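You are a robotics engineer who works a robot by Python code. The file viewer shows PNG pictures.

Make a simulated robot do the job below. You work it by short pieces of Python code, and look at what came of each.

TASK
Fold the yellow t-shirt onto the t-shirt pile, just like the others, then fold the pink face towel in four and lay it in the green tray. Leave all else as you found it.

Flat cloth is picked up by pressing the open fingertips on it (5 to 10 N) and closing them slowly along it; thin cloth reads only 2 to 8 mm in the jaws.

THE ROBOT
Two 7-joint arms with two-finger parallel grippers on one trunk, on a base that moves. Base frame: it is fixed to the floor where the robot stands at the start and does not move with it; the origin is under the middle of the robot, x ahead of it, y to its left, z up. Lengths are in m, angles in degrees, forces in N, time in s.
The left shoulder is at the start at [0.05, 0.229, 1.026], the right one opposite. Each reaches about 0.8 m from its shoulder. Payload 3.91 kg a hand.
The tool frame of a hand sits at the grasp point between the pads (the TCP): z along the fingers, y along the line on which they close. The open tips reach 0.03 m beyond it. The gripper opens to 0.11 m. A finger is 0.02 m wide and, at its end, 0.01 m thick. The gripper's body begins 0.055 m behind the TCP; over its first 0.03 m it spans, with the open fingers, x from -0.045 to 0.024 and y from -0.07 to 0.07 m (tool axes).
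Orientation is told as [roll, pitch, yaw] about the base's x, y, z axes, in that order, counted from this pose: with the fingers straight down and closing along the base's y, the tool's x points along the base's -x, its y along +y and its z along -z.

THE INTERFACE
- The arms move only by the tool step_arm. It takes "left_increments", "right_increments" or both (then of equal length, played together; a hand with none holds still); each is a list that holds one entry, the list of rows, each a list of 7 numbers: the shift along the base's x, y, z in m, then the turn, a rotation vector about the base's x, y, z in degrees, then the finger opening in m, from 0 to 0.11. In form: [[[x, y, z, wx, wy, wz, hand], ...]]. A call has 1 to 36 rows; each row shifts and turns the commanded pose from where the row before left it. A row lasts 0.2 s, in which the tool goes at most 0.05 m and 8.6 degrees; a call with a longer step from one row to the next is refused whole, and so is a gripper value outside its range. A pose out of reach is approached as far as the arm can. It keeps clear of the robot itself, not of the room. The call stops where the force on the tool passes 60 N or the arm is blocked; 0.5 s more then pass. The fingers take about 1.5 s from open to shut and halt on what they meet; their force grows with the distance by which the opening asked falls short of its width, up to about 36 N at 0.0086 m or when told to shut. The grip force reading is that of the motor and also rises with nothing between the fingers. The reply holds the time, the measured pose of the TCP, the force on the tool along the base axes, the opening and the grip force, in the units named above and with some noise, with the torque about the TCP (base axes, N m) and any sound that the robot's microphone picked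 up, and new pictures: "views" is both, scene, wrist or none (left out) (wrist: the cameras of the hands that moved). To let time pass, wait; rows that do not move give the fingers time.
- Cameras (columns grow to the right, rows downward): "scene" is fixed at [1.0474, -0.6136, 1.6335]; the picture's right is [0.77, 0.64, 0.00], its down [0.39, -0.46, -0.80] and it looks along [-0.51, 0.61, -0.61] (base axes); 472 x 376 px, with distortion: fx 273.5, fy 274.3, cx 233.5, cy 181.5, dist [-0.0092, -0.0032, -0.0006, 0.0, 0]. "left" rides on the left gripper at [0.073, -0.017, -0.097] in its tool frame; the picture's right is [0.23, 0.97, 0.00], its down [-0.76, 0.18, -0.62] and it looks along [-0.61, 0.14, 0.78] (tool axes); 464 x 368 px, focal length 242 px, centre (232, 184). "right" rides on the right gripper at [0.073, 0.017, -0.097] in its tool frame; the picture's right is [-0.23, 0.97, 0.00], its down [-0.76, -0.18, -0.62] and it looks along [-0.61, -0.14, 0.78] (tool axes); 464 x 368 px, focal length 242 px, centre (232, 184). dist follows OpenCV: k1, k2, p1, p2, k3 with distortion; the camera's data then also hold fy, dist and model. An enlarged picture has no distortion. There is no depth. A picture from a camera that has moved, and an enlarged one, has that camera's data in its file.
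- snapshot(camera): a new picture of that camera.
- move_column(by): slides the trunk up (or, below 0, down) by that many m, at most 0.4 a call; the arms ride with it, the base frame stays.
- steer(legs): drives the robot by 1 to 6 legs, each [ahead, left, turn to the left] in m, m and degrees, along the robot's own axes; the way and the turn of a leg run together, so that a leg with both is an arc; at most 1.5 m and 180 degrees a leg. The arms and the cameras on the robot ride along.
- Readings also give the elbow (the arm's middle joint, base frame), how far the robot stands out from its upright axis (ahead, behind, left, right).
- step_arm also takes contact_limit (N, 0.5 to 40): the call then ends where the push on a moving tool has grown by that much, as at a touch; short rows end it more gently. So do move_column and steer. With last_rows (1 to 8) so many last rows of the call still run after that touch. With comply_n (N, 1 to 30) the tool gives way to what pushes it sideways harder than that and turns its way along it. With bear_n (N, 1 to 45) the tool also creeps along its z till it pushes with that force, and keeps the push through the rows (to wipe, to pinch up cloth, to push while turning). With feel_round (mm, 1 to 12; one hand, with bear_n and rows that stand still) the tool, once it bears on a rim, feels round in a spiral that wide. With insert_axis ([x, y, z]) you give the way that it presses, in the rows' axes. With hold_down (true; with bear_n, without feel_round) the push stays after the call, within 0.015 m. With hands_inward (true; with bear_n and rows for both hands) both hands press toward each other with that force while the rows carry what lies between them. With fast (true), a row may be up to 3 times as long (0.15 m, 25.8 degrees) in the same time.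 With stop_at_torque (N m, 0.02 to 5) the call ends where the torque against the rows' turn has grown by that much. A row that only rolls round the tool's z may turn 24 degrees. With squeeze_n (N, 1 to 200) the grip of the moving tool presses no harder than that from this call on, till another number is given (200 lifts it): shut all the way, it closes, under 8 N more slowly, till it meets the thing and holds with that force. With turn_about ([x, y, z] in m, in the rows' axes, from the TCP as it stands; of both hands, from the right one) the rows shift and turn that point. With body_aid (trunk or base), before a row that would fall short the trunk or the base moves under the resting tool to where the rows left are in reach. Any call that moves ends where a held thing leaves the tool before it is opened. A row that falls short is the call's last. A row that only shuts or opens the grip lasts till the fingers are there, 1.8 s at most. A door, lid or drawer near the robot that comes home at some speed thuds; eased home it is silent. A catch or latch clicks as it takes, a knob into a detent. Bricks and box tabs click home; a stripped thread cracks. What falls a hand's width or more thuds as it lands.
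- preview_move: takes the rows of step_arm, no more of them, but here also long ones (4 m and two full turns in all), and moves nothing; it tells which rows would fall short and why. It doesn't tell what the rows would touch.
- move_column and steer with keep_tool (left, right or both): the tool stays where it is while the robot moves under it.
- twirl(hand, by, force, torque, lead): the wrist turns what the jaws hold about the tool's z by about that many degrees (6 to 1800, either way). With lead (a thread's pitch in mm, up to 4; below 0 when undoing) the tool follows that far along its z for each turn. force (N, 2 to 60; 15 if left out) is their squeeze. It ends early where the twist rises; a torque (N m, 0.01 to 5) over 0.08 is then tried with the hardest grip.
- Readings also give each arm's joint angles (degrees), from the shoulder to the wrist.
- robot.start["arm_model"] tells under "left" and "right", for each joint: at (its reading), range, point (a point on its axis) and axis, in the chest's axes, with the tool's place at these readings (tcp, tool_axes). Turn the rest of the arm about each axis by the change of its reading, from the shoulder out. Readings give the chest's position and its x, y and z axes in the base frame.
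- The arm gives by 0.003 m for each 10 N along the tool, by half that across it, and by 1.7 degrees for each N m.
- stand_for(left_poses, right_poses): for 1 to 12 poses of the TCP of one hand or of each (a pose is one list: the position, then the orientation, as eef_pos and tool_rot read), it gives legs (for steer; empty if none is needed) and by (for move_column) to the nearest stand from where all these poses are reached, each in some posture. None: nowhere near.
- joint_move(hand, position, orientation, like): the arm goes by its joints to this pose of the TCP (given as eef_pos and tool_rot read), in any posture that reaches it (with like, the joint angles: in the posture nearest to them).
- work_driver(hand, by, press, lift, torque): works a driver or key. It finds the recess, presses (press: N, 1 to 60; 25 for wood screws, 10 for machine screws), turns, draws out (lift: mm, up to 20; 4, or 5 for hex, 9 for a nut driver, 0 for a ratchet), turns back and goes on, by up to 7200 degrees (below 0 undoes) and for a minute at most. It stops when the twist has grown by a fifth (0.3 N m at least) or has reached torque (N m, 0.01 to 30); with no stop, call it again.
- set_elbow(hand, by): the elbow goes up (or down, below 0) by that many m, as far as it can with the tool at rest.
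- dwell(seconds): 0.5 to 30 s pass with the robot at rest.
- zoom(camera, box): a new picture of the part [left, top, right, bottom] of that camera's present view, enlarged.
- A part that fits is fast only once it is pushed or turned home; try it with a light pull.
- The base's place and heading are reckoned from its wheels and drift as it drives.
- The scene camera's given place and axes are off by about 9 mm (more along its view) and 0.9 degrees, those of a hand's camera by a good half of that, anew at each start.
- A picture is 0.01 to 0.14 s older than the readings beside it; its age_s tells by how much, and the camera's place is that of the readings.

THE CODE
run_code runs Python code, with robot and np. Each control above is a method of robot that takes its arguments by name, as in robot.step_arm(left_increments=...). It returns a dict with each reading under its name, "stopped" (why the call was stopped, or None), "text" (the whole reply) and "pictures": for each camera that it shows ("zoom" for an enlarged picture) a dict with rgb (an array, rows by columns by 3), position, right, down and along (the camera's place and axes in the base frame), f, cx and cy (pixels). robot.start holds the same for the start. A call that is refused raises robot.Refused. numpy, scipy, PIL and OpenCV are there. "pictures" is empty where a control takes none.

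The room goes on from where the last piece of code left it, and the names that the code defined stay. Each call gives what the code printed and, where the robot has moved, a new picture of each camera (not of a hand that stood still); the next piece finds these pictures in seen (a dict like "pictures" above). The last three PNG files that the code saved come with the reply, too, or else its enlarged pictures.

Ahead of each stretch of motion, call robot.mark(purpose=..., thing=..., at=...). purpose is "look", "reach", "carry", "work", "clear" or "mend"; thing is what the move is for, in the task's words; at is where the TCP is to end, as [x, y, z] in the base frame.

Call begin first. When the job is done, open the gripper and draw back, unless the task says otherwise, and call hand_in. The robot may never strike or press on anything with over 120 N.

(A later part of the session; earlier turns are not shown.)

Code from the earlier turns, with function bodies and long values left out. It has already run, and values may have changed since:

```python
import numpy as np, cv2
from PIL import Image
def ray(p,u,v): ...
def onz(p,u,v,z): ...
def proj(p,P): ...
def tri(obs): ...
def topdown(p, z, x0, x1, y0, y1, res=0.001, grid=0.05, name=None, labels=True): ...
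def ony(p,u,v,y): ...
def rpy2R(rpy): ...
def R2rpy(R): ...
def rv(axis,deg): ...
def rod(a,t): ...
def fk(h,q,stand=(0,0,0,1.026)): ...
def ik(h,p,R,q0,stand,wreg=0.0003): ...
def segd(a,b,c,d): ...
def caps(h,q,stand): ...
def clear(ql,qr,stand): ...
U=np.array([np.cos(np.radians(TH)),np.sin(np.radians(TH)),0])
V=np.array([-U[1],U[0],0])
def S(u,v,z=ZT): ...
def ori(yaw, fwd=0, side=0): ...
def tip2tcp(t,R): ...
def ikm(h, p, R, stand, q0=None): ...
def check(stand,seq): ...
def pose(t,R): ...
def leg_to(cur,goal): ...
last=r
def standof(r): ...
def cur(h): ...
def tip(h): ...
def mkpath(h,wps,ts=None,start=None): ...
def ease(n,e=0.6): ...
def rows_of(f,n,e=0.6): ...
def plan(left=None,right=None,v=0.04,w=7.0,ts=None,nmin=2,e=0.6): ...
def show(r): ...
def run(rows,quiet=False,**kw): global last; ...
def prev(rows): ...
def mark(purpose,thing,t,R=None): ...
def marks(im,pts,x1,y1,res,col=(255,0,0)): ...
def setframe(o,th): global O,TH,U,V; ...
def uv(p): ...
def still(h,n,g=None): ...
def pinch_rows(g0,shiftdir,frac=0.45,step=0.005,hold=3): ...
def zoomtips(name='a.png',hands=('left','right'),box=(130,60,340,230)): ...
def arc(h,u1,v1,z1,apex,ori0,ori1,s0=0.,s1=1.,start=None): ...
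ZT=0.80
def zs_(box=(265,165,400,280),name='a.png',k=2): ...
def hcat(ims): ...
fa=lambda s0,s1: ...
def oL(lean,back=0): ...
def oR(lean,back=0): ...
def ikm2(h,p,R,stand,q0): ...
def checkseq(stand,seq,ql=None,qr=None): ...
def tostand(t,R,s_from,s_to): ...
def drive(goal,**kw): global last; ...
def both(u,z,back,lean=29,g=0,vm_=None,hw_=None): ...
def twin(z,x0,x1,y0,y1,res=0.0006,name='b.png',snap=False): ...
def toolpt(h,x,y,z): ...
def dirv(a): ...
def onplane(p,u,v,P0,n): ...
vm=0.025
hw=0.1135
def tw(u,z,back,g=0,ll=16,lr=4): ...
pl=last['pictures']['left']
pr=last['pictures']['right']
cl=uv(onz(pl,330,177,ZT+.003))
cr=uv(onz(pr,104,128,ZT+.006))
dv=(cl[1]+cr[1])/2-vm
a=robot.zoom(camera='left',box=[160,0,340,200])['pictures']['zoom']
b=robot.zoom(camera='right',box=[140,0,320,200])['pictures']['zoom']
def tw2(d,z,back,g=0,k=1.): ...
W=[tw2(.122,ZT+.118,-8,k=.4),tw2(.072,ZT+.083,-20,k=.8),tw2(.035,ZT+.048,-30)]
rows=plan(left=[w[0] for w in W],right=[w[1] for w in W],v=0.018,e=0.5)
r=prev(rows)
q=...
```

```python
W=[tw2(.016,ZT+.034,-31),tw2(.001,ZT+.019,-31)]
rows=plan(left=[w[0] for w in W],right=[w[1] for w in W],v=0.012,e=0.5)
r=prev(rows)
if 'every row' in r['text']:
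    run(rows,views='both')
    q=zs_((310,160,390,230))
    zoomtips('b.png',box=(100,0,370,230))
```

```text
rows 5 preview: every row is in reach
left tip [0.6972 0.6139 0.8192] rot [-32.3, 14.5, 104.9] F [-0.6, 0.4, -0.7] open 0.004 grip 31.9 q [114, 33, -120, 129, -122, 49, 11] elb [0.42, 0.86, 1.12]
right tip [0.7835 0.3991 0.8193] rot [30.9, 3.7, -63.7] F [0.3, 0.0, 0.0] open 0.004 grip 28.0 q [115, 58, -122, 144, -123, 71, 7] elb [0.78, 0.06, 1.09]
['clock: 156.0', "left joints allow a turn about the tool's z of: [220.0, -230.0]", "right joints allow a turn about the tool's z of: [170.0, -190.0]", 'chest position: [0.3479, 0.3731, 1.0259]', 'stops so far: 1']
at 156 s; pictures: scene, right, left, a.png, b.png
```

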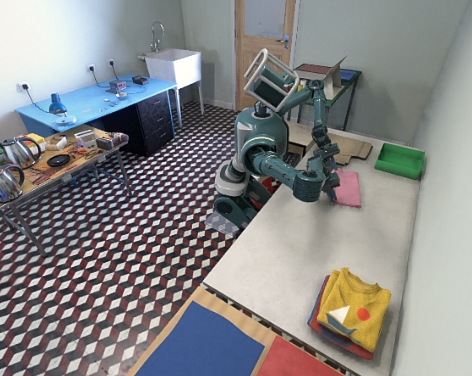

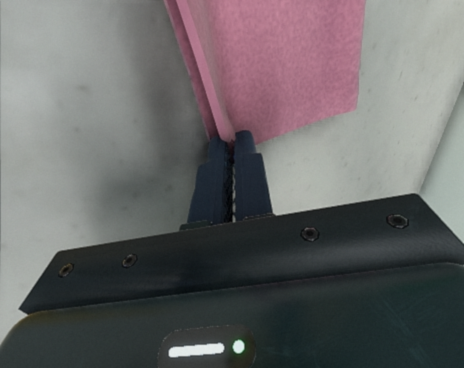

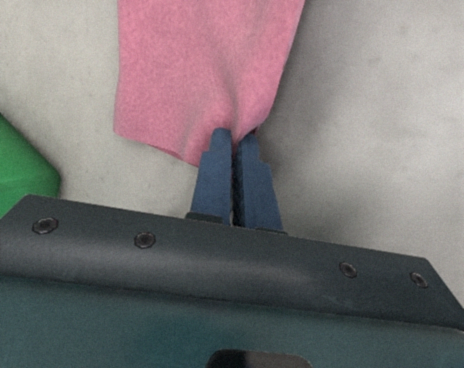

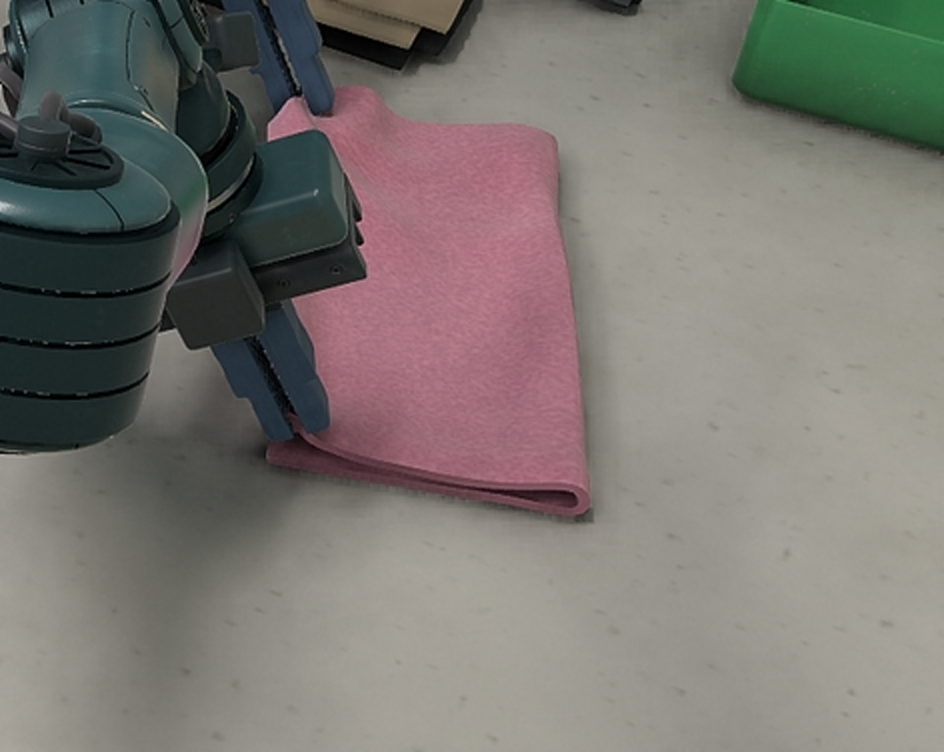

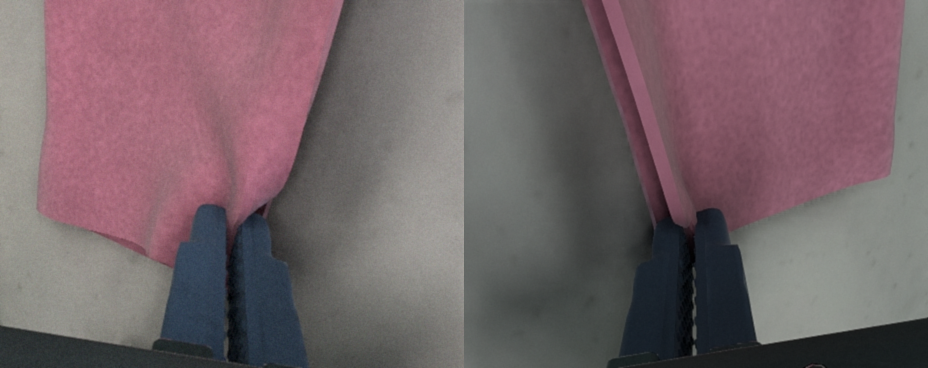

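```python
tl=tip('left');tr=tip('right')
RE=ori(24,0,-3)
pE=S(.103,.168,ZT+.06)
WL=[(tl-0.003*U+[0,0,0.005],oL(17,-22),0.022),(tl-0.003*U+[0,0,0.035],oL(12,-12),0.03),(pE,RE,0.038)]
WR=[(tr-0.003*U+[0,0,0.005],oR(4,-21),0.022),(tr-0.003*U+[0,0,0.035],oR(4,-12),0.03),(np.array([0.80,0.24,0.93]),ori(-45,0,0),0.04)]
rows=plan(left=WL,right=WR,ts=np.array([0,.2,.36,1]),v=0.035,w=8.2,e=0.1)
r=prev(rows)
if 'every row' in r['text']:
    mark('clear','pink face towel',WL[1][0],WL[1][1])
    n1=int(round(len(rows['left'])*0.36))
    run({h:x[:n1] for h,x in rows.items()},views='none',quiet=True)
    mark('reach','pink face towel',pE,RE)
    run({h:x[n1:] for h,x in rows.items()},views='both')
    q=zs_((315,165,385,225))
    topdown(q,ZT+0.008,0.62,0.96,0.34,0.76,res=0.0006,grid=0.02,name='c.png')
    pl=last['pictures']['left']
    a=topdown(pl,ZT+.007,0.64,0.9,0.5,0.76,res=0.0004,grid=0.02); marks(a,[tip('left')],0.9,0.76,0.0004); Image.fromarray(a).save('b.png')
```

```text
rows 18 preview: every row is in reach
left tip [0.7458 0.6554 0.8603] rot [-2.8, -0.1, 23.9] F [-0.2, -0.8, -0.2] open 0.0374 grip 0.1 q [108, 20, -105, 86, -71, 80, -123] elb [0.48, 0.81, 1.11]
right tip [0.7998 0.2401 0.9302] rot [0.4, -0.2, -45.0] F [0.2, -0.1, -0.1] open 0.04 grip 0.1 q [131, 81, -108, 124, -72, 104, -60] elb [0.71, -0.04, 1.07]
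['clock: 160.6', "left joints allow a turn about the tool's z of: [50.0, -310.0]", "right joints allow a turn about the tool's z of: [230.0, -110.0]", 'chest position: [0.348, 0.3731, 1.027]', 'stops so far: 1']
at 161 s; pictures: scene, right, left, a.png, c.png, b.png
```

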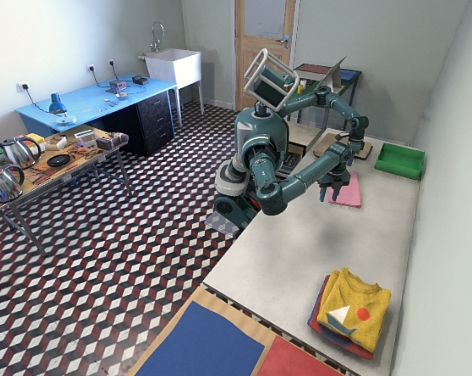

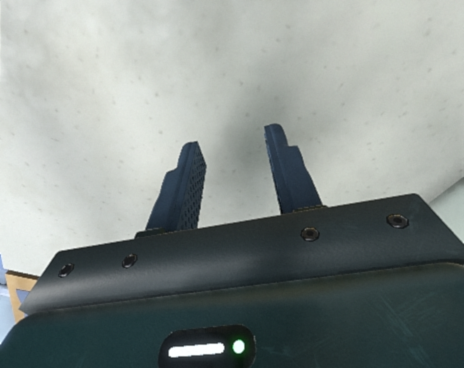

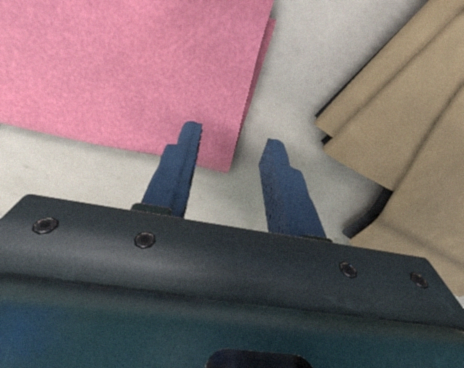

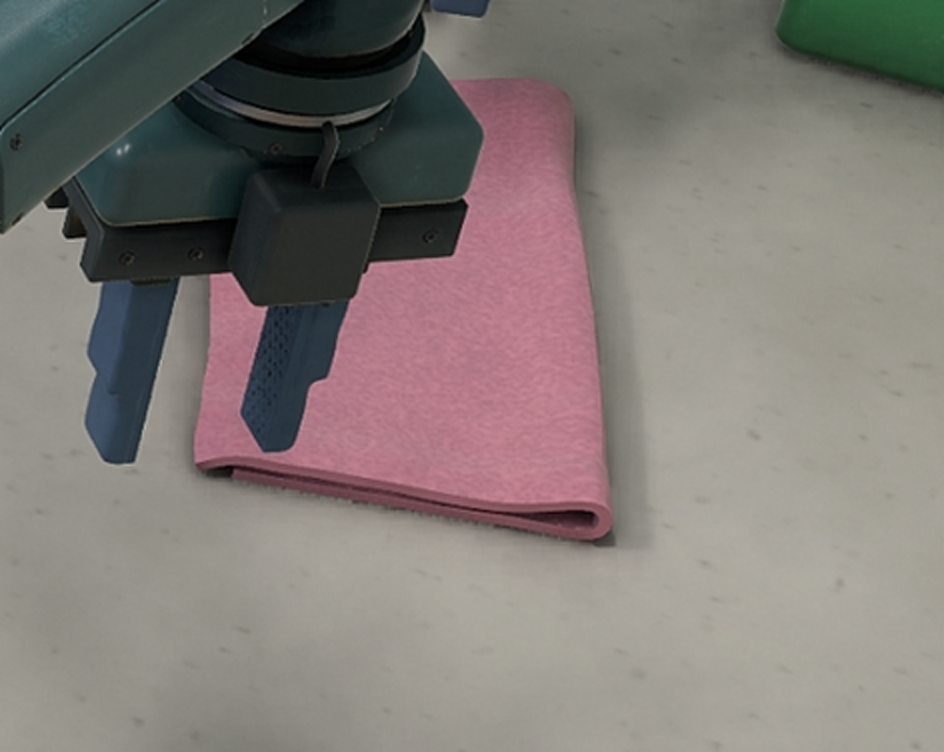

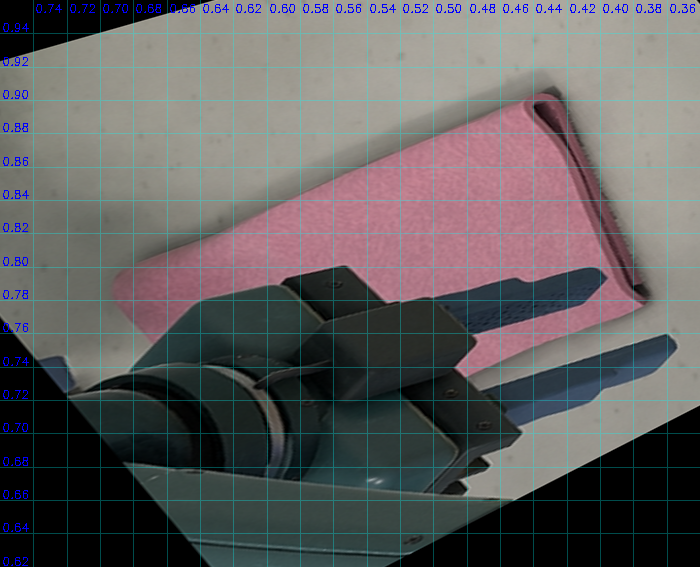

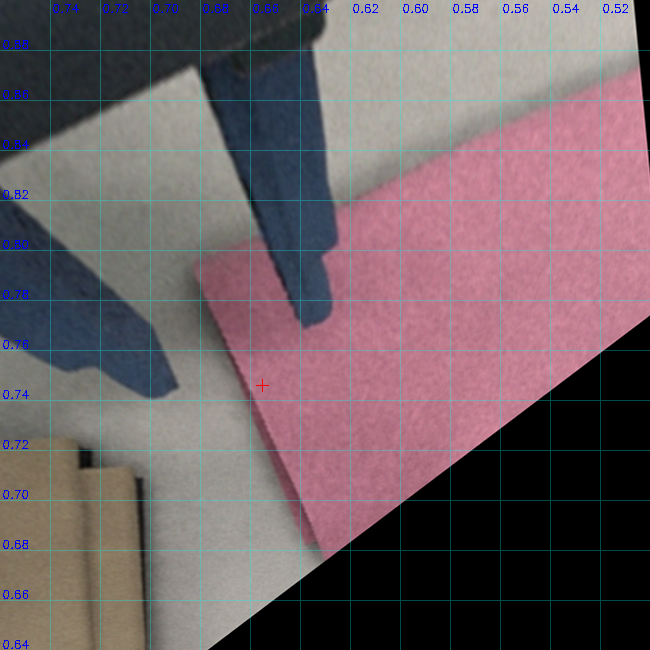

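```python
RE=ori(23.5,0,-7); pE=np.array([0.7405,0.6465,0.8105])
mark('reach','pink face towel',pE,RE)
rows=plan(left=[(pE,RE,0.037)],v=0.014)
run(rows,contact_limit=6,views='none')
run({'left':still('left',4)},bear_n=8,views='wrist')
zoomtips('b.png',hands=('left',),box=(130,40,340,220))
```

```text
left tip [0.7401 0.6468 0.8099] rot [-7.0, -0.2, 23.6] F [0.1, -0.1, 0.2] open 0.0374 grip 0.1 q [103, 22, -108, 90, -74, 71, -122] elb [0.48, 0.82, 1.09]
right tip [0.8    0.2401 0.9305] rot [0.4, -0.3, -45.0] F [0.0, 0.2, -0.1] open 0.04 grip 0.0 q [131, 80, -108, 124, -72, 105, -60] elb [0.71, -0.03, 1.07]
['clock: 163.0', "left joints allow a turn about the tool's z of: [50.0, -310.0]", 'chest position: [0.348, 0.3732, 1.0266]', 'stops so far: 1']
left tip [0.7403 0.6452 0.8015] rot [-7.0, -0.3, 23.6] F [-0.5, 0.5, 7.6] open 0.0371 grip 0.1 q [102, 22, -108, 90, -75, 71, -122] elb [0.48, 0.82, 1.08]
right tip [0.7996 0.2398 0.9303] rot [0.4, -0.3, -45.0] F [0.0, 0.0, -0.1] open 0.04 grip 0.0 q [131, 80, -108, 124, -72, 104, -60] elb [0.71, -0.03, 1.07]
['clock: 164.1', "left joints allow a turn about the tool's z of: [50.0, -310.0]", 'chest position: [0.3475, 0.3729, 1.0267]', 'stops so far: 1']
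at 164 s; pictures: scene, left, b.png
```

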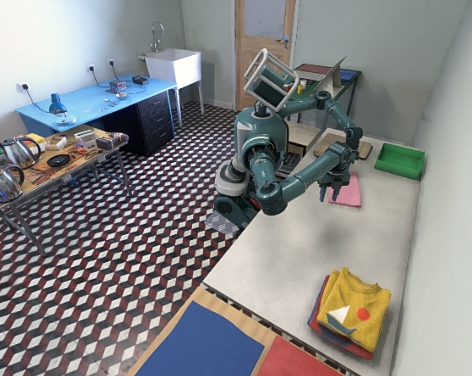

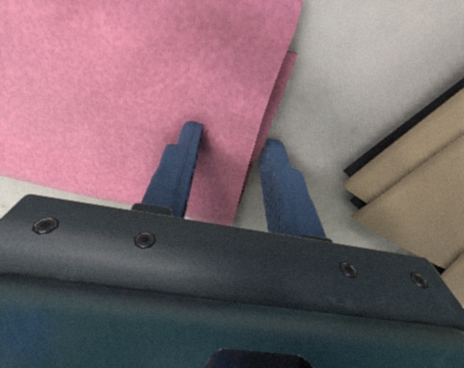

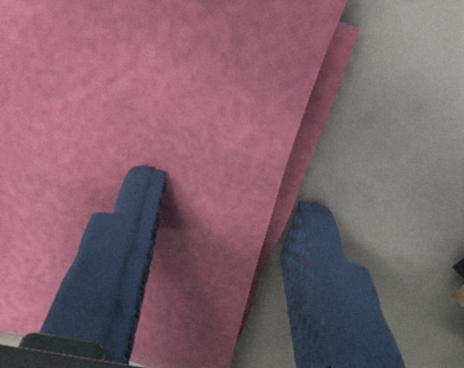

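```python
pl=last['pictures']['left']
print(uv(onz(pl,298,52,ZT+.002)),uv(onz(pl,303,0,ZT+.008)),uv(tip('left')))
mark('work','pink face towel',tip('left')+0.012*dirv(-66.5),RE)
run({'left':pinch_rows(0.037,dirv(-66.5),frac=0.33,step=0.0074)},bear_n=8,views='wrist')
zoomtips('b.png',hands=('left',),box=(130,10,360,220))
```

```text
[0.036  0.1787] [0.0178 0.1729] [0.0939 0.1609]
left tip [0.7461 0.6345 0.8015] rot [-7.5, -0.2, 23.7] F [0.8, 1.8, 8.0] open 0.0097 grip 35.9 q [102, 20, -108, 89, -74, 70, -121] elb [0.49, 0.82, 1.08]
right tip [0.7997 0.2398 0.9303] rot [0.4, -0.3, -45.0] F [0.1, -0.1, -0.2] open 0.04 grip 0.0 q [131, 80, -108, 124, -72, 104, -60] elb [0.71, -0.03, 1.07]
['clock: 165.9', "left joints allow a turn about the tool's z of: [50.0, -310.0]", 'chest position: [0.3477, 0.373, 1.0266]', 'stops so far: 1']
at 166 s; pictures: scene, left, b.png
```

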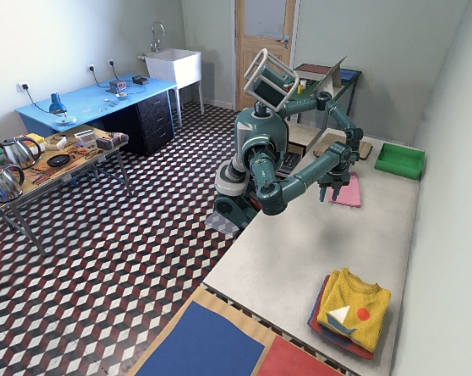

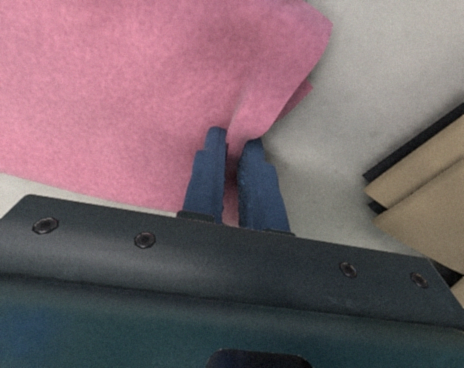

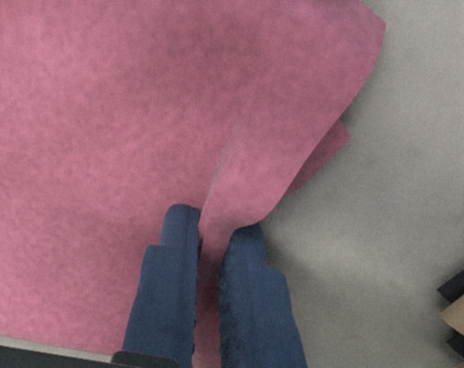

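```python
t0=tip('left')
mark('carry','pink face towel',np.array([0.80,0.56,1.085]),ori(50,0,0))
rows=plan(left=[(t0+0.012*dirv(-66.5)+[0,0,0.075],ori(24,0,-10),0)],v=0.018,e=0.3)
run(rows,views='both')
zoomtips('b.png',hands=('left',),box=(130,10,360,220))
q=zs_((315,150,385,225))
```

```text
left tip [0.75   0.6225 0.8729] rot [-9.4, 0.4, 24.1] F [0.2, -0.1, -0.2] open 0.0094 grip 35.6 q [107, 20, -102, 88, -69, 77, -121] elb [0.48, 0.81, 1.11]
right tip [0.7999 0.2398 0.9302] rot [0.3, -0.3, -45.0] F [0.2, -0.2, -0.3] open 0.04 grip 0.1 q [131, 80, -108, 124, -72, 105, -60] elb [0.71, -0.03, 1.07]
['clock: 167.3', "left joints allow a turn about the tool's z of: [50.0, -320.0]", 'chest position: [0.348, 0.373, 1.0265]', 'stops so far: 1']
at 167 s; pictures: scene, left, b.png, a.png
```

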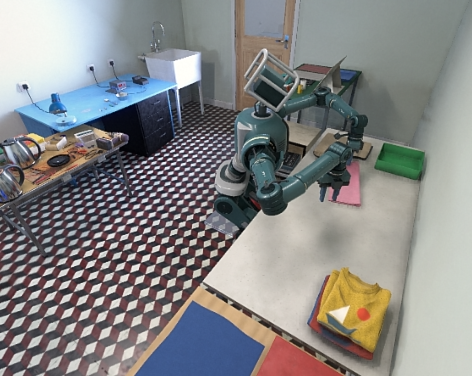

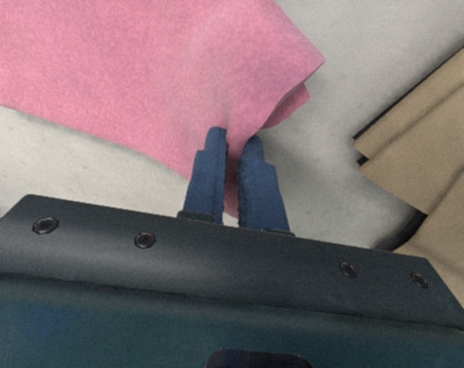

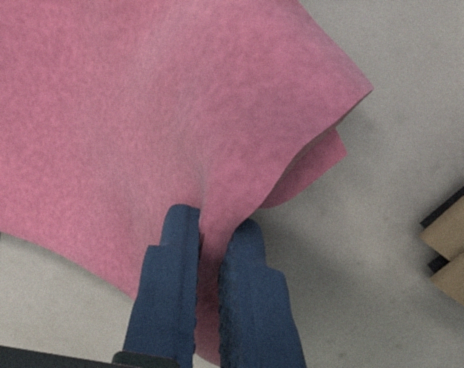

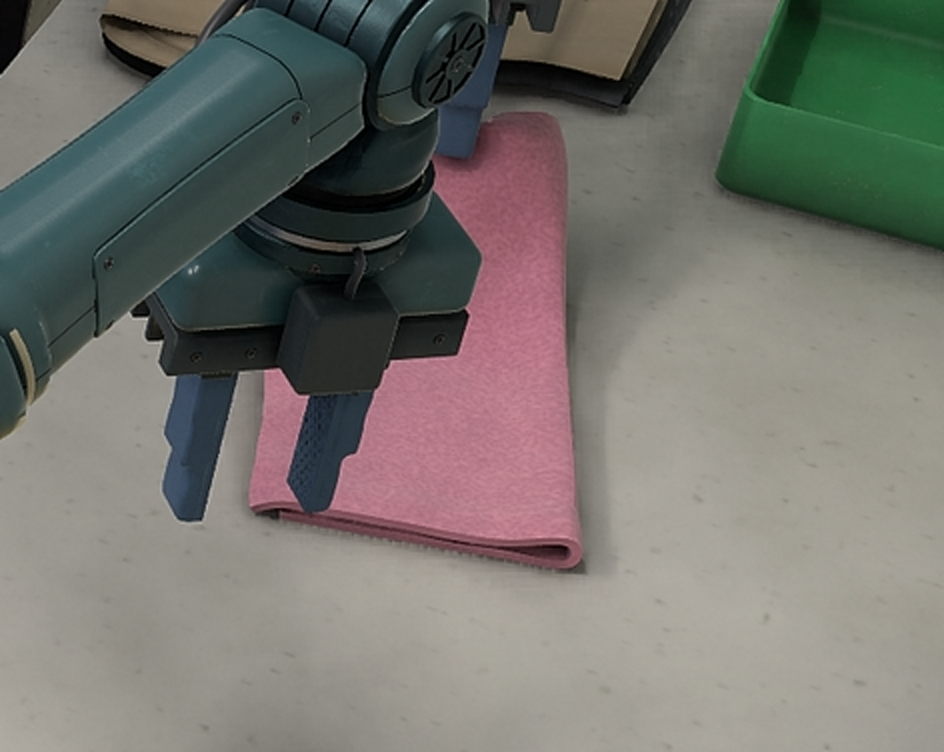

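```python
setframe((0.937,0.922),8.0)
goal=(0.345,0.435,-10.0)
def tp(u,z,back=-25,v=0.005,lean=0): return (S(u,v,z),oL(lean,back),0)
path=[(tip('left'),cur('left')[1],0),(np.array([0.80,0.68,1.04]),ori(55,0,-15),0),tp(-.085,1.115,v=-.07),tp(-.075,1.045),tp(.01,.985),tp(.052,.93),tp(-.025,.86),tp(-.05,.83)]
ql=np.array(last['left_joint angles'])
for t,R,_ in path:
    ql,e,m=ikm('left',tip2tcp(t,R),R,goal+(1.026,),ql); print(t.round(3),ql.round(0),round(e,4),round(m),fk('left',ql,goal+(1.026,))[2][3].round(2))
```

```text
[0.75  0.623 0.873] [ 114.   72. -104.  127.  -78.   84.  -92.] 0.0 17 [0.59 0.92 1.07]
[0.8  0.68 1.04] [ 138.   69. -103.  107.  -68.  100.  -74.] 0.0 15 [0.57 0.91 1.12]
[0.863 0.841 1.115] [ 156.   69. -120.   85.  -84.  103.  -61.] 0.0 12 [0.54 0.92 1.14]
[0.862 0.917 1.045] [ 155.   81. -122.   86.  -93.  100.  -71.] 0.0 15 [0.52 0.94 1.08]
[0.946 0.928 0.985] [ 138.   72. -125.   71.  -87.   81.  -77.] 0.0 22 [0.57 0.92 1.1 ]
[0.988 0.934 0.93 ] [ 126.   67. -125.   62.  -82.   71.  -81.] 0.0 22 [0.6  0.91 1.1 ]
[0.912 0.923 0.86 ] [ 129.   86. -125.   88.  -96.   70.  -70.] 0.0 22 [0.52 0.95 1.04]
[0.887 0.92  0.83 ] [ 128.   92. -126.   95. -101.   69.  -67.] 0.0 21 [0.5  0.96 1.02]
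at 167 s; pictures: none, as the robot has not moved
```

```python
c=standof(last); mid=(0.322,0.378,12.0); goal=(0.343,0.425,-8.0)
mark('carry','pink face towel',S(-.075,.005,1.045),oL(0,-25))
last=robot.steer(legs=[leg_to(c,mid),leg_to(mid,goal)],keep_tool='left'); show(last); print(standof(last))
```

```text
left tip [0.7502 0.6213 0.8728] rot [-9.6, 0.4, 23.9] F [-0.1, -0.4, -0.3] open 0.0094 grip 35.4 q [119, 70, -110, 125, -77, 81, -95] elb [0.58, 0.91, 1.08]
right tip [0.6163 0.04   0.9303] rot [0.3, -0.3, -83.2] F [-0.3, -0.3, -0.3] open 0.04 grip 0.1 q [131, 80, -108, 124, -72, 104, -60] elb [0.37, -0.12, 1.07]
['clock: 173.6', 'chest position: [0.3432, 0.424, 1.027]', 'stops so far: 1']
(0.3432, 0.424, -8.221666618581505, 1.027)
at 174 s; pictures: scene, right
```

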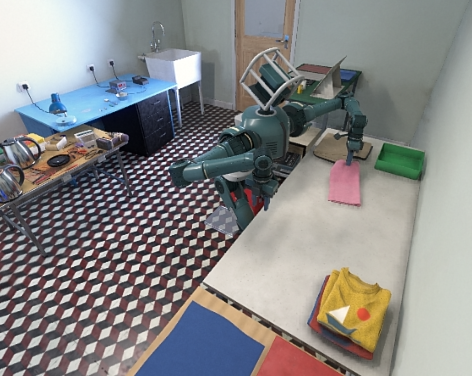

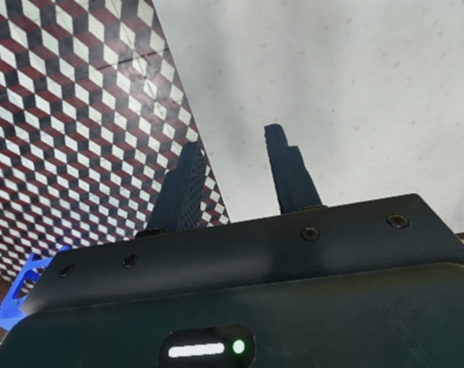

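```python
WL=[(np.array([0.775,0.615,1.0]),ori(32,0,-12),0),(np.array([0.82,0.68,1.105]),ori(62,0,-16),0),(np.array([0.86,0.80,1.125]),ori(88,0,-20),0),tp(-.06,1.12,back=-22)]
rows=plan(left=WL,v=0.032,w=7.5,e=0.6)
r=prev(rows)
if 'every row' in r['text']:
    run(rows,views='both')
    q=zs_((350,95,440,185))
    pl=last['pictures']['left']
    a=topdown(pl,0.855,0.78,1.1,0.74,1.08,res=0.0005,grid=0.02); marks(a,[tip('left')],1.1,1.08,0.0005); Image.fromarray(a).save('b.png')
```

```text
rows 23 preview: every row is in reach
left tip [0.8769 0.9181 1.1193] rot [-21.8, -0.3, 98.2] F [-0.4, 0.0, -0.3] open 0.0079 grip 30.4 q [142, 65, -106, 62, -91, 106, -80] elb [0.56, 0.9, 1.14]
right tip [0.6162 0.0399 0.9302] rot [0.3, -0.3, -83.2] F [-0.3, -0.3, -0.3] open 0.04 grip 0.1 q [131, 80, -108, 124, -72, 104, -60] elb [0.37, -0.12, 1.07]
['clock: 178.6', "left joints allow a turn about the tool's z of: [90.0, -250.0]", 'chest position: [0.3431, 0.4239, 1.0274]', 'stops so far: 1']
at 179 s; pictures: scene, left, a.png, b.png
```

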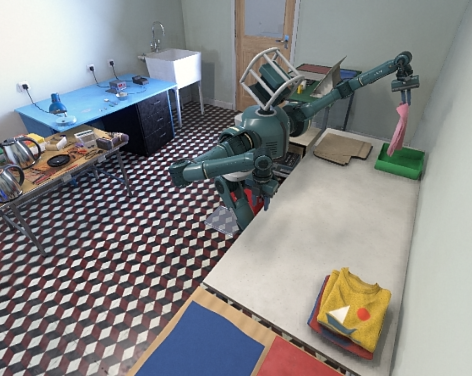

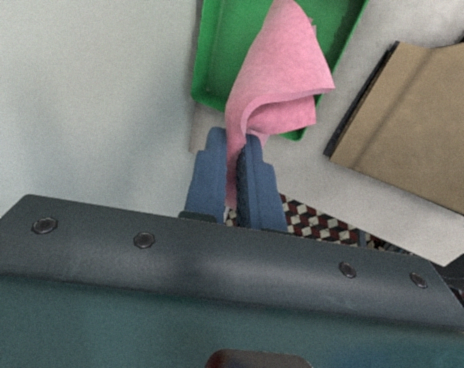

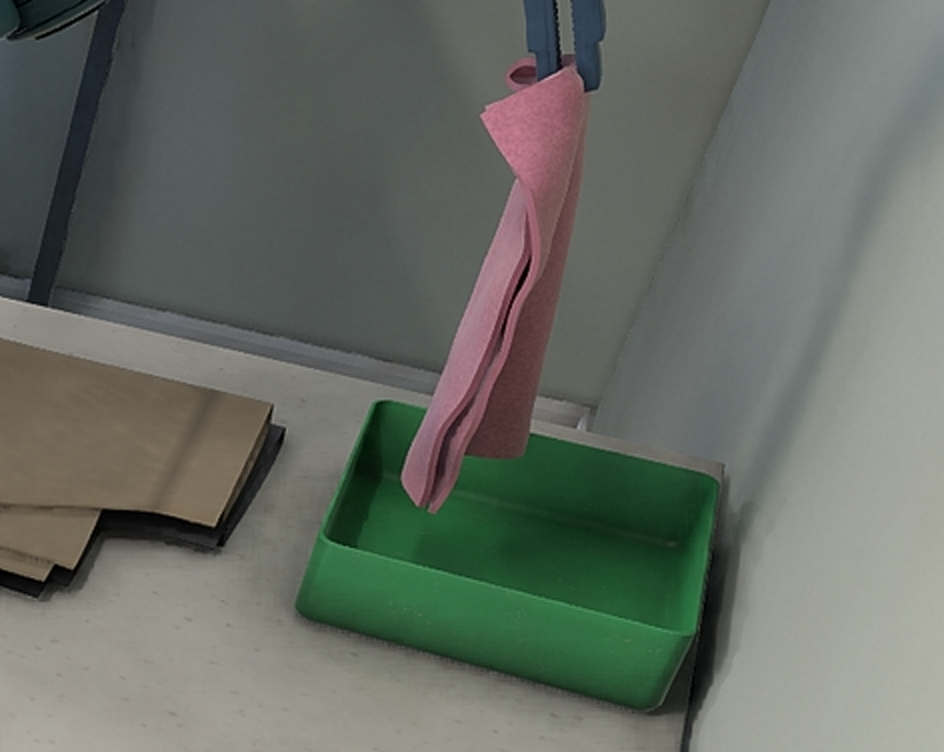

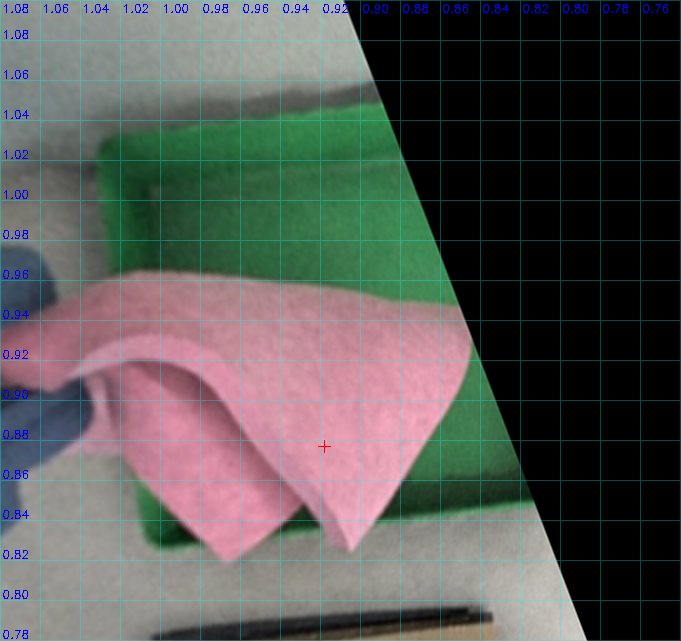

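```python
WL=[tp(-.066,1.055,back=-18),tp(-.03,1.022,back=-15),tp(.025,.975,back=-18)]
rows=plan(left=WL,v=0.018,e=0.5)
r=prev(rows)
if 'every row' in r['text']:
    mark('work','pink face towel',*tp(.05,.935)[:2])
    run(rows,views='both')
    q=zs_((365,110,440,185))
    pl=last['pictures']['left']
    a=topdown(pl,0.81,0.78,1.1,0.74,1.08,res=0.0005,grid=0.02); marks(a,[tip('left')],1.1,1.08,0.0005); Image.fromarray(a).save('b.png')
```

```text
rows 16 preview: every row is in reach
left tip [0.9616 0.931  0.9756] rot [-17.9, 0.1, 97.7] F [0.5, 0.1, 0.0] open 0.0079 grip 30.7 q [121, 61, -110, 51, -84, 87, -86] elb [0.61, 0.88, 1.11]
right tip [0.6162 0.04   0.9303] rot [0.3, -0.3, -83.2] F [-0.3, -0.3, -0.3] open 0.04 grip 0.1 q [131, 80, -108, 124, -72, 104, -60] elb [0.37, -0.12, 1.07]
['clock: 184.4', "left joints allow a turn about the tool's z of: [80.0, -260.0]", 'chest position: [0.3431, 0.4239, 1.027]', 'stops so far: 1']
at 185 s; pictures: scene, left, a.png, b.png
```

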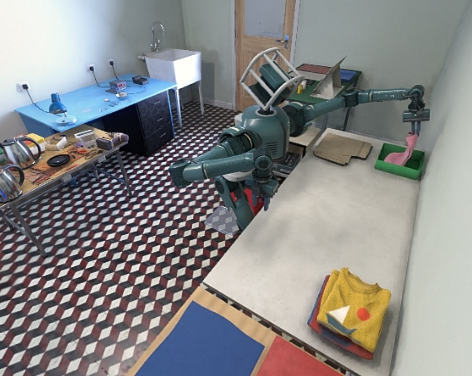

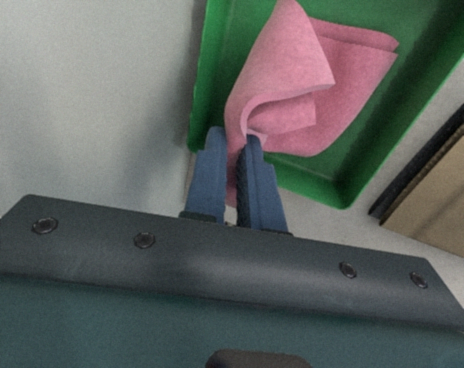

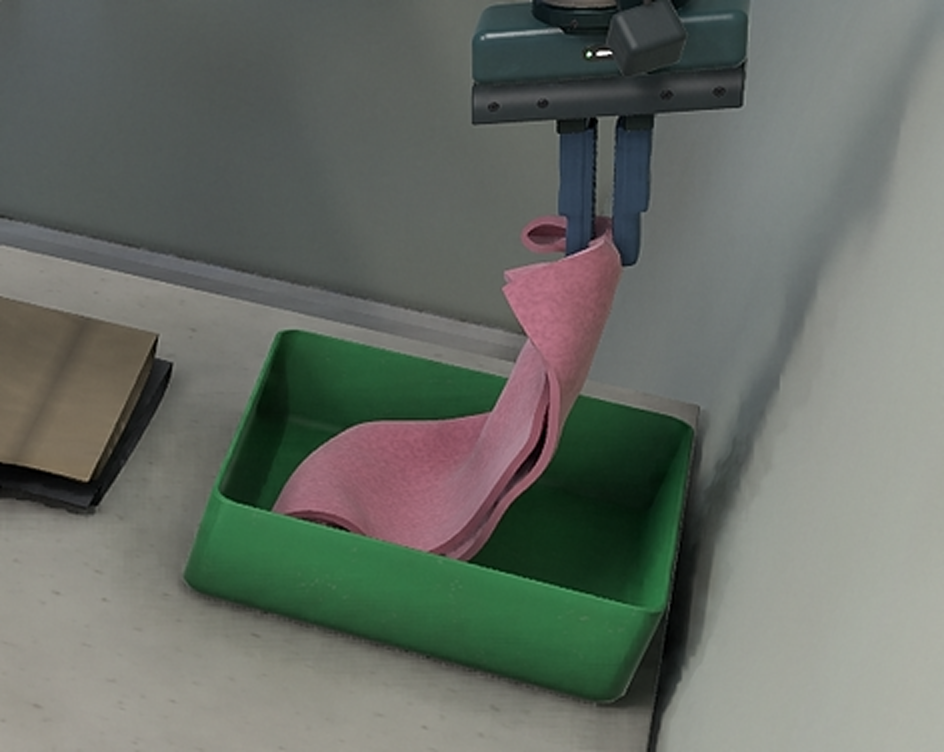

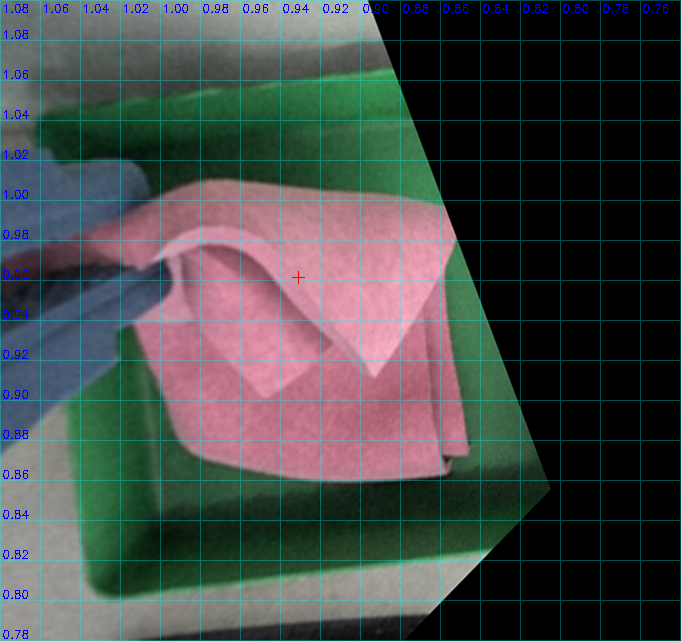

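```python
WL=[tp(.055,.935,back=-22),tp(.045,.912,back=-25),tp(.005,.882,back=-28)]
rows=plan(left=WL,v=0.015,e=0.4)
r=prev(rows)
def look_tray(z=0.812):
    global q,pl
    q=zs_((372,128,432,188))
    pl=last['pictures']['left']
    a=topdown(pl,z,0.78,1.1,0.74,1.08,res=0.0005,grid=0.02); marks(a,[tip('left')],1.1,1.08,0.0005); Image.fromarray(a).save('b.png')
if 'every row' in r['text']:
    mark('work','pink face towel',*tp(-.05,.832,back=-28)[:2])
    run(rows,views='both'); look_tray()
```

```text
rows 12 preview: every row is in reach
left tip [0.9403 0.9277 0.8818] rot [-28.3, 0.2, 98.2] F [-0.7, 0.3, -0.3] open 0.0079 grip 29.7 q [117, 80, -113, 79, -94, 67, -73] elb [0.54, 0.93, 1.05]
right tip [0.6161 0.0401 0.9303] rot [0.3, -0.3, -83.2] F [-0.3, -0.2, -0.4] open 0.04 grip 0.0 q [131, 80, -108, 124, -72, 104, -60] elb [0.37, -0.12, 1.07]
['clock: 188.4', "left joints allow a turn about the tool's z of: [100.0, -240.0]", 'chest position: [0.3431, 0.424, 1.0269]', 'stops so far: 1']
at 189 s; pictures: scene, left, a.png, b.png
```

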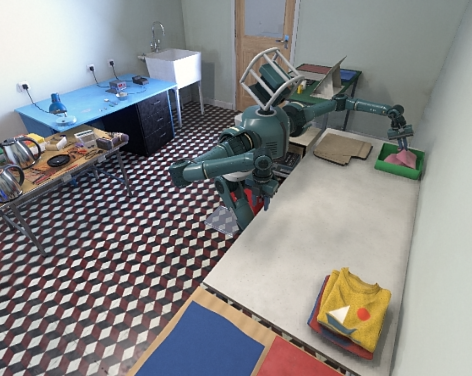

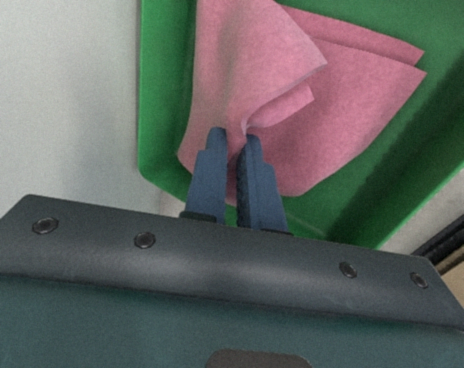

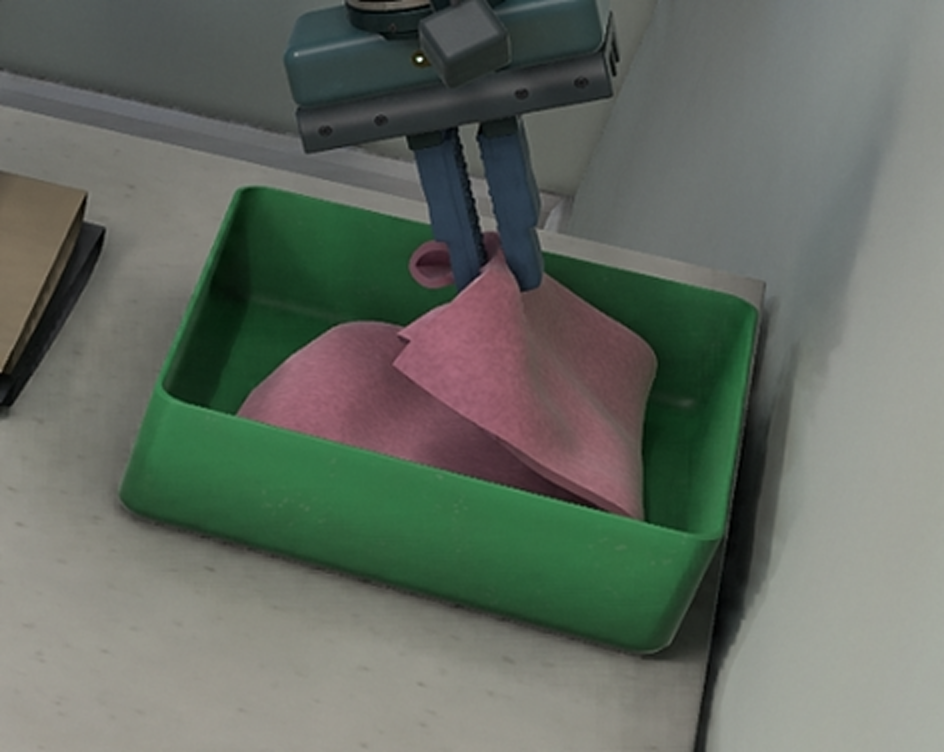

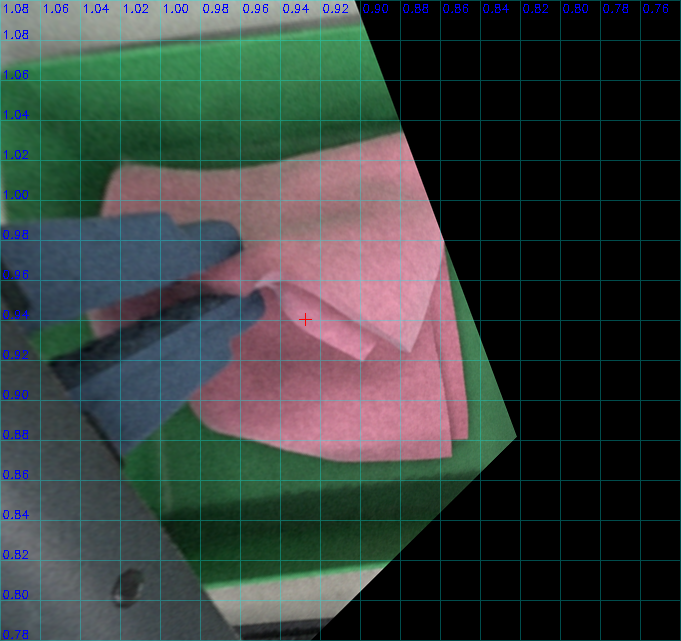

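```python
a=robot.zoom(camera='left',box=[230,20,440,230])['pictures']['zoom']
Image.fromarray(cv2.resize(a['rgb'],None,fx=2,fy=2,interpolation=cv2.INTER_CUBIC)).save('b.png')
q=zs_((380,143,410,170),'a.png')
```

```text
at 189 s; pictures: b.png, a.png
```

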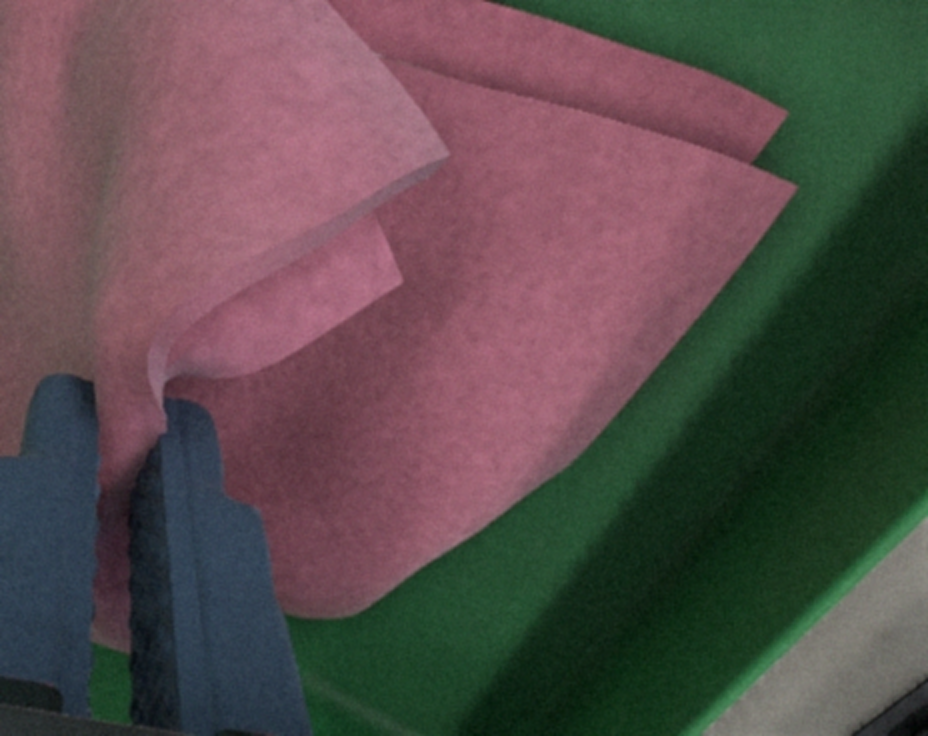

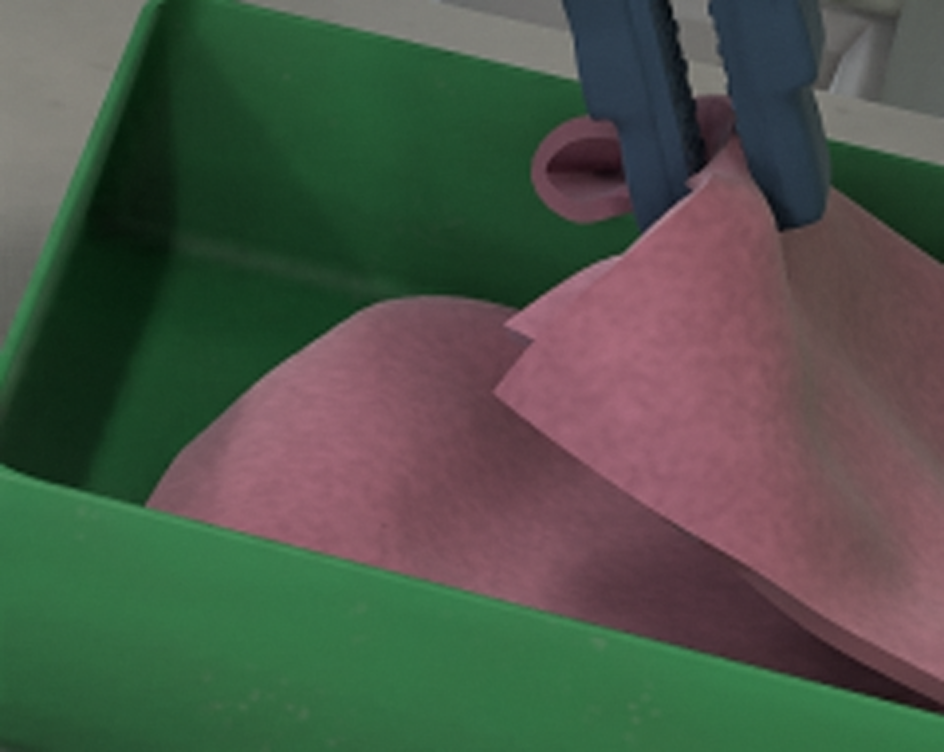

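```python
WL=[tp(.035,.935,back=-20),tp(.0,1.02,back=-10),tp(-.06,1.075,back=-5)]
rows=plan(left=WL,v=0.026,e=0.5)
r=prev(rows)
if 'every row' in r['text']:
    mark('mend','pink face towel',*WL[-1][:2])
    run(rows,views='both')
    q=zs_((365,100,440,180))
    pl=last['pictures']['left']
    a=robot.zoom(camera='left',box=[170,0,400,190])['pictures']['zoom']
    Image.fromarray(cv2.resize(a['rgb'],None,fx=2,fy=2,interpolation=cv2.INTER_CUBIC)).save('b.png')
```

```text
rows 12 preview: every row is in reach
left tip [0.8771 0.9183 1.0758] rot [-4.9, 0.0, 97.7] F [0.3, -0.2, -0.5] open 0.0079 grip 30.1 q [135, 56, -112, 46, -84, 113, -88] elb [0.6, 0.87, 1.15]
right tip [0.6162 0.0399 0.9302] rot [0.3, -0.3, -83.2] F [-0.1, -0.1, -0.2] open 0.04 grip 0.0 q [131, 80, -108, 124, -72, 104, -60] elb [0.37, -0.12, 1.07]
['clock: 191.4', "left joints allow a turn about the tool's z of: [80.0, -260.0]", 'chest position: [0.3432, 0.4239, 1.0268]', 'stops so far: 1']
at 192 s; pictures: scene, left, a.png, b.png
```

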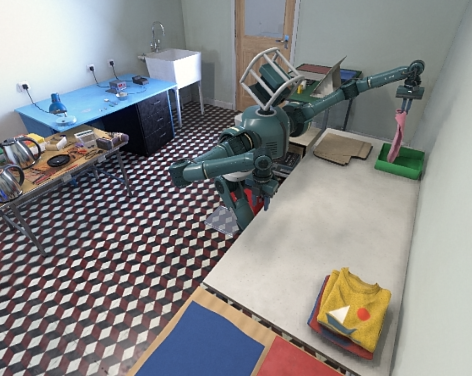

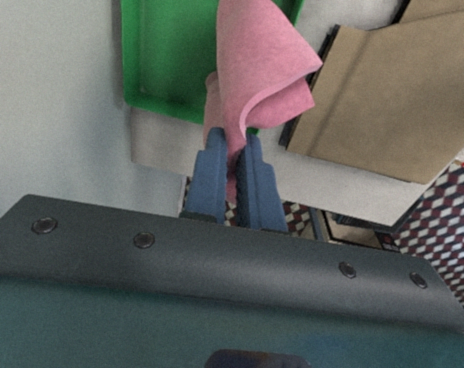

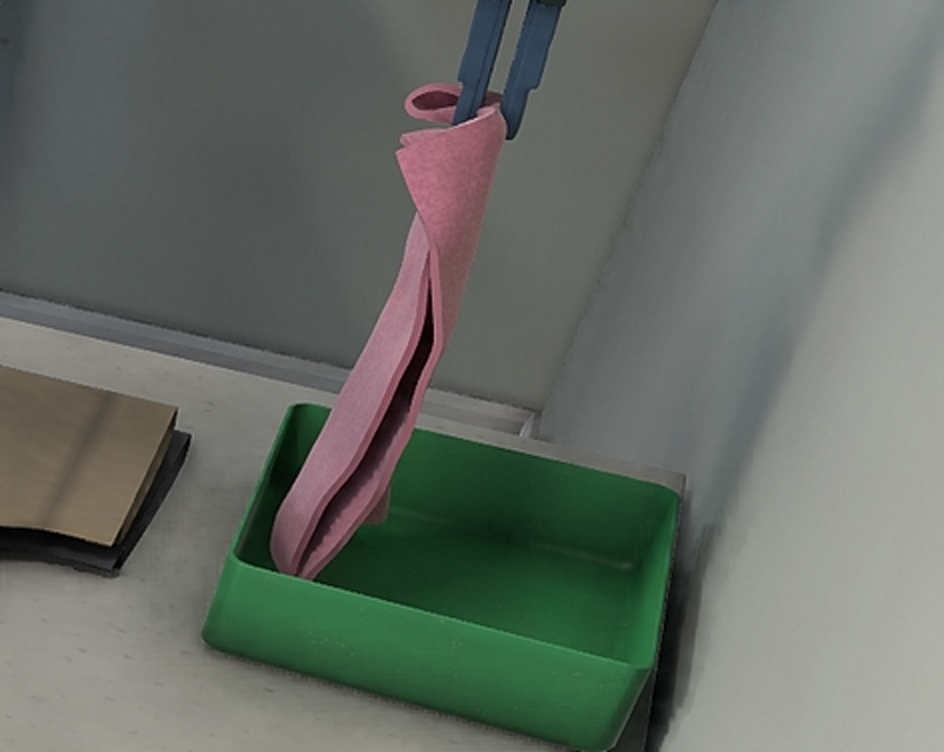

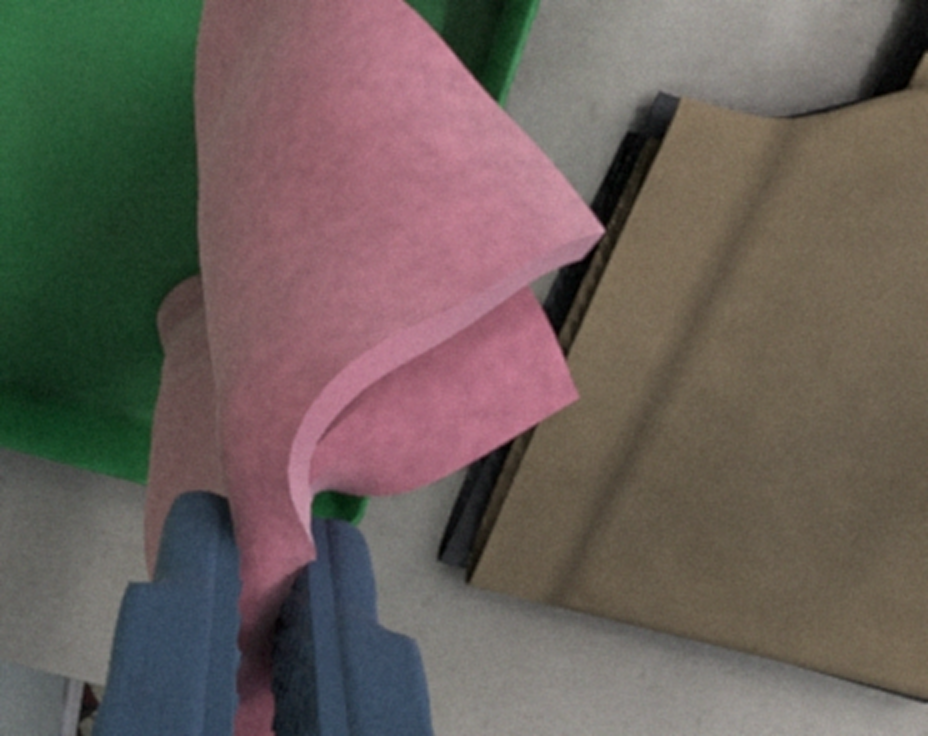

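```python
for y in (0.94,0.96,0.98): print(ony(q,385/2,522/2,y).round(3))
for y in (0.85,0.87): print(ony(q,305/2,578/2,y).round(3))
print(ony(q,273/2,548/2,0.90).round(3))
def oT(yaw,back): return rv(V,back)@ori(yaw)
print(np.abs(oT(98,-20)-oL(0,-20)).max())
WL=[(S(-.06,.005,1.11),oT(110,-16),0),(S(-.055,.0,1.122),oT(188,-18),0),(S(-.05,-.003,1.115),oT(262,-18),0),(S(-.048,-.005,1.085),oT(278,-16),0)]
rows=plan(left=WL,ts=np.array([0,.14,.5,.85,1]),v=0.02,w=8.4,e=0.15)
r=prev(rows)
```

```text
[0.897 0.94  0.834]
[0.895 0.96  0.823]
[0.893 0.98  0.813]
[0.879 0.85  0.832]
[0.876 0.87  0.821]
[0.851 0.9   0.816]
3.469446951953614e-17
rows 28 preview: every row is in reach
at 194 s; pictures: scene
```

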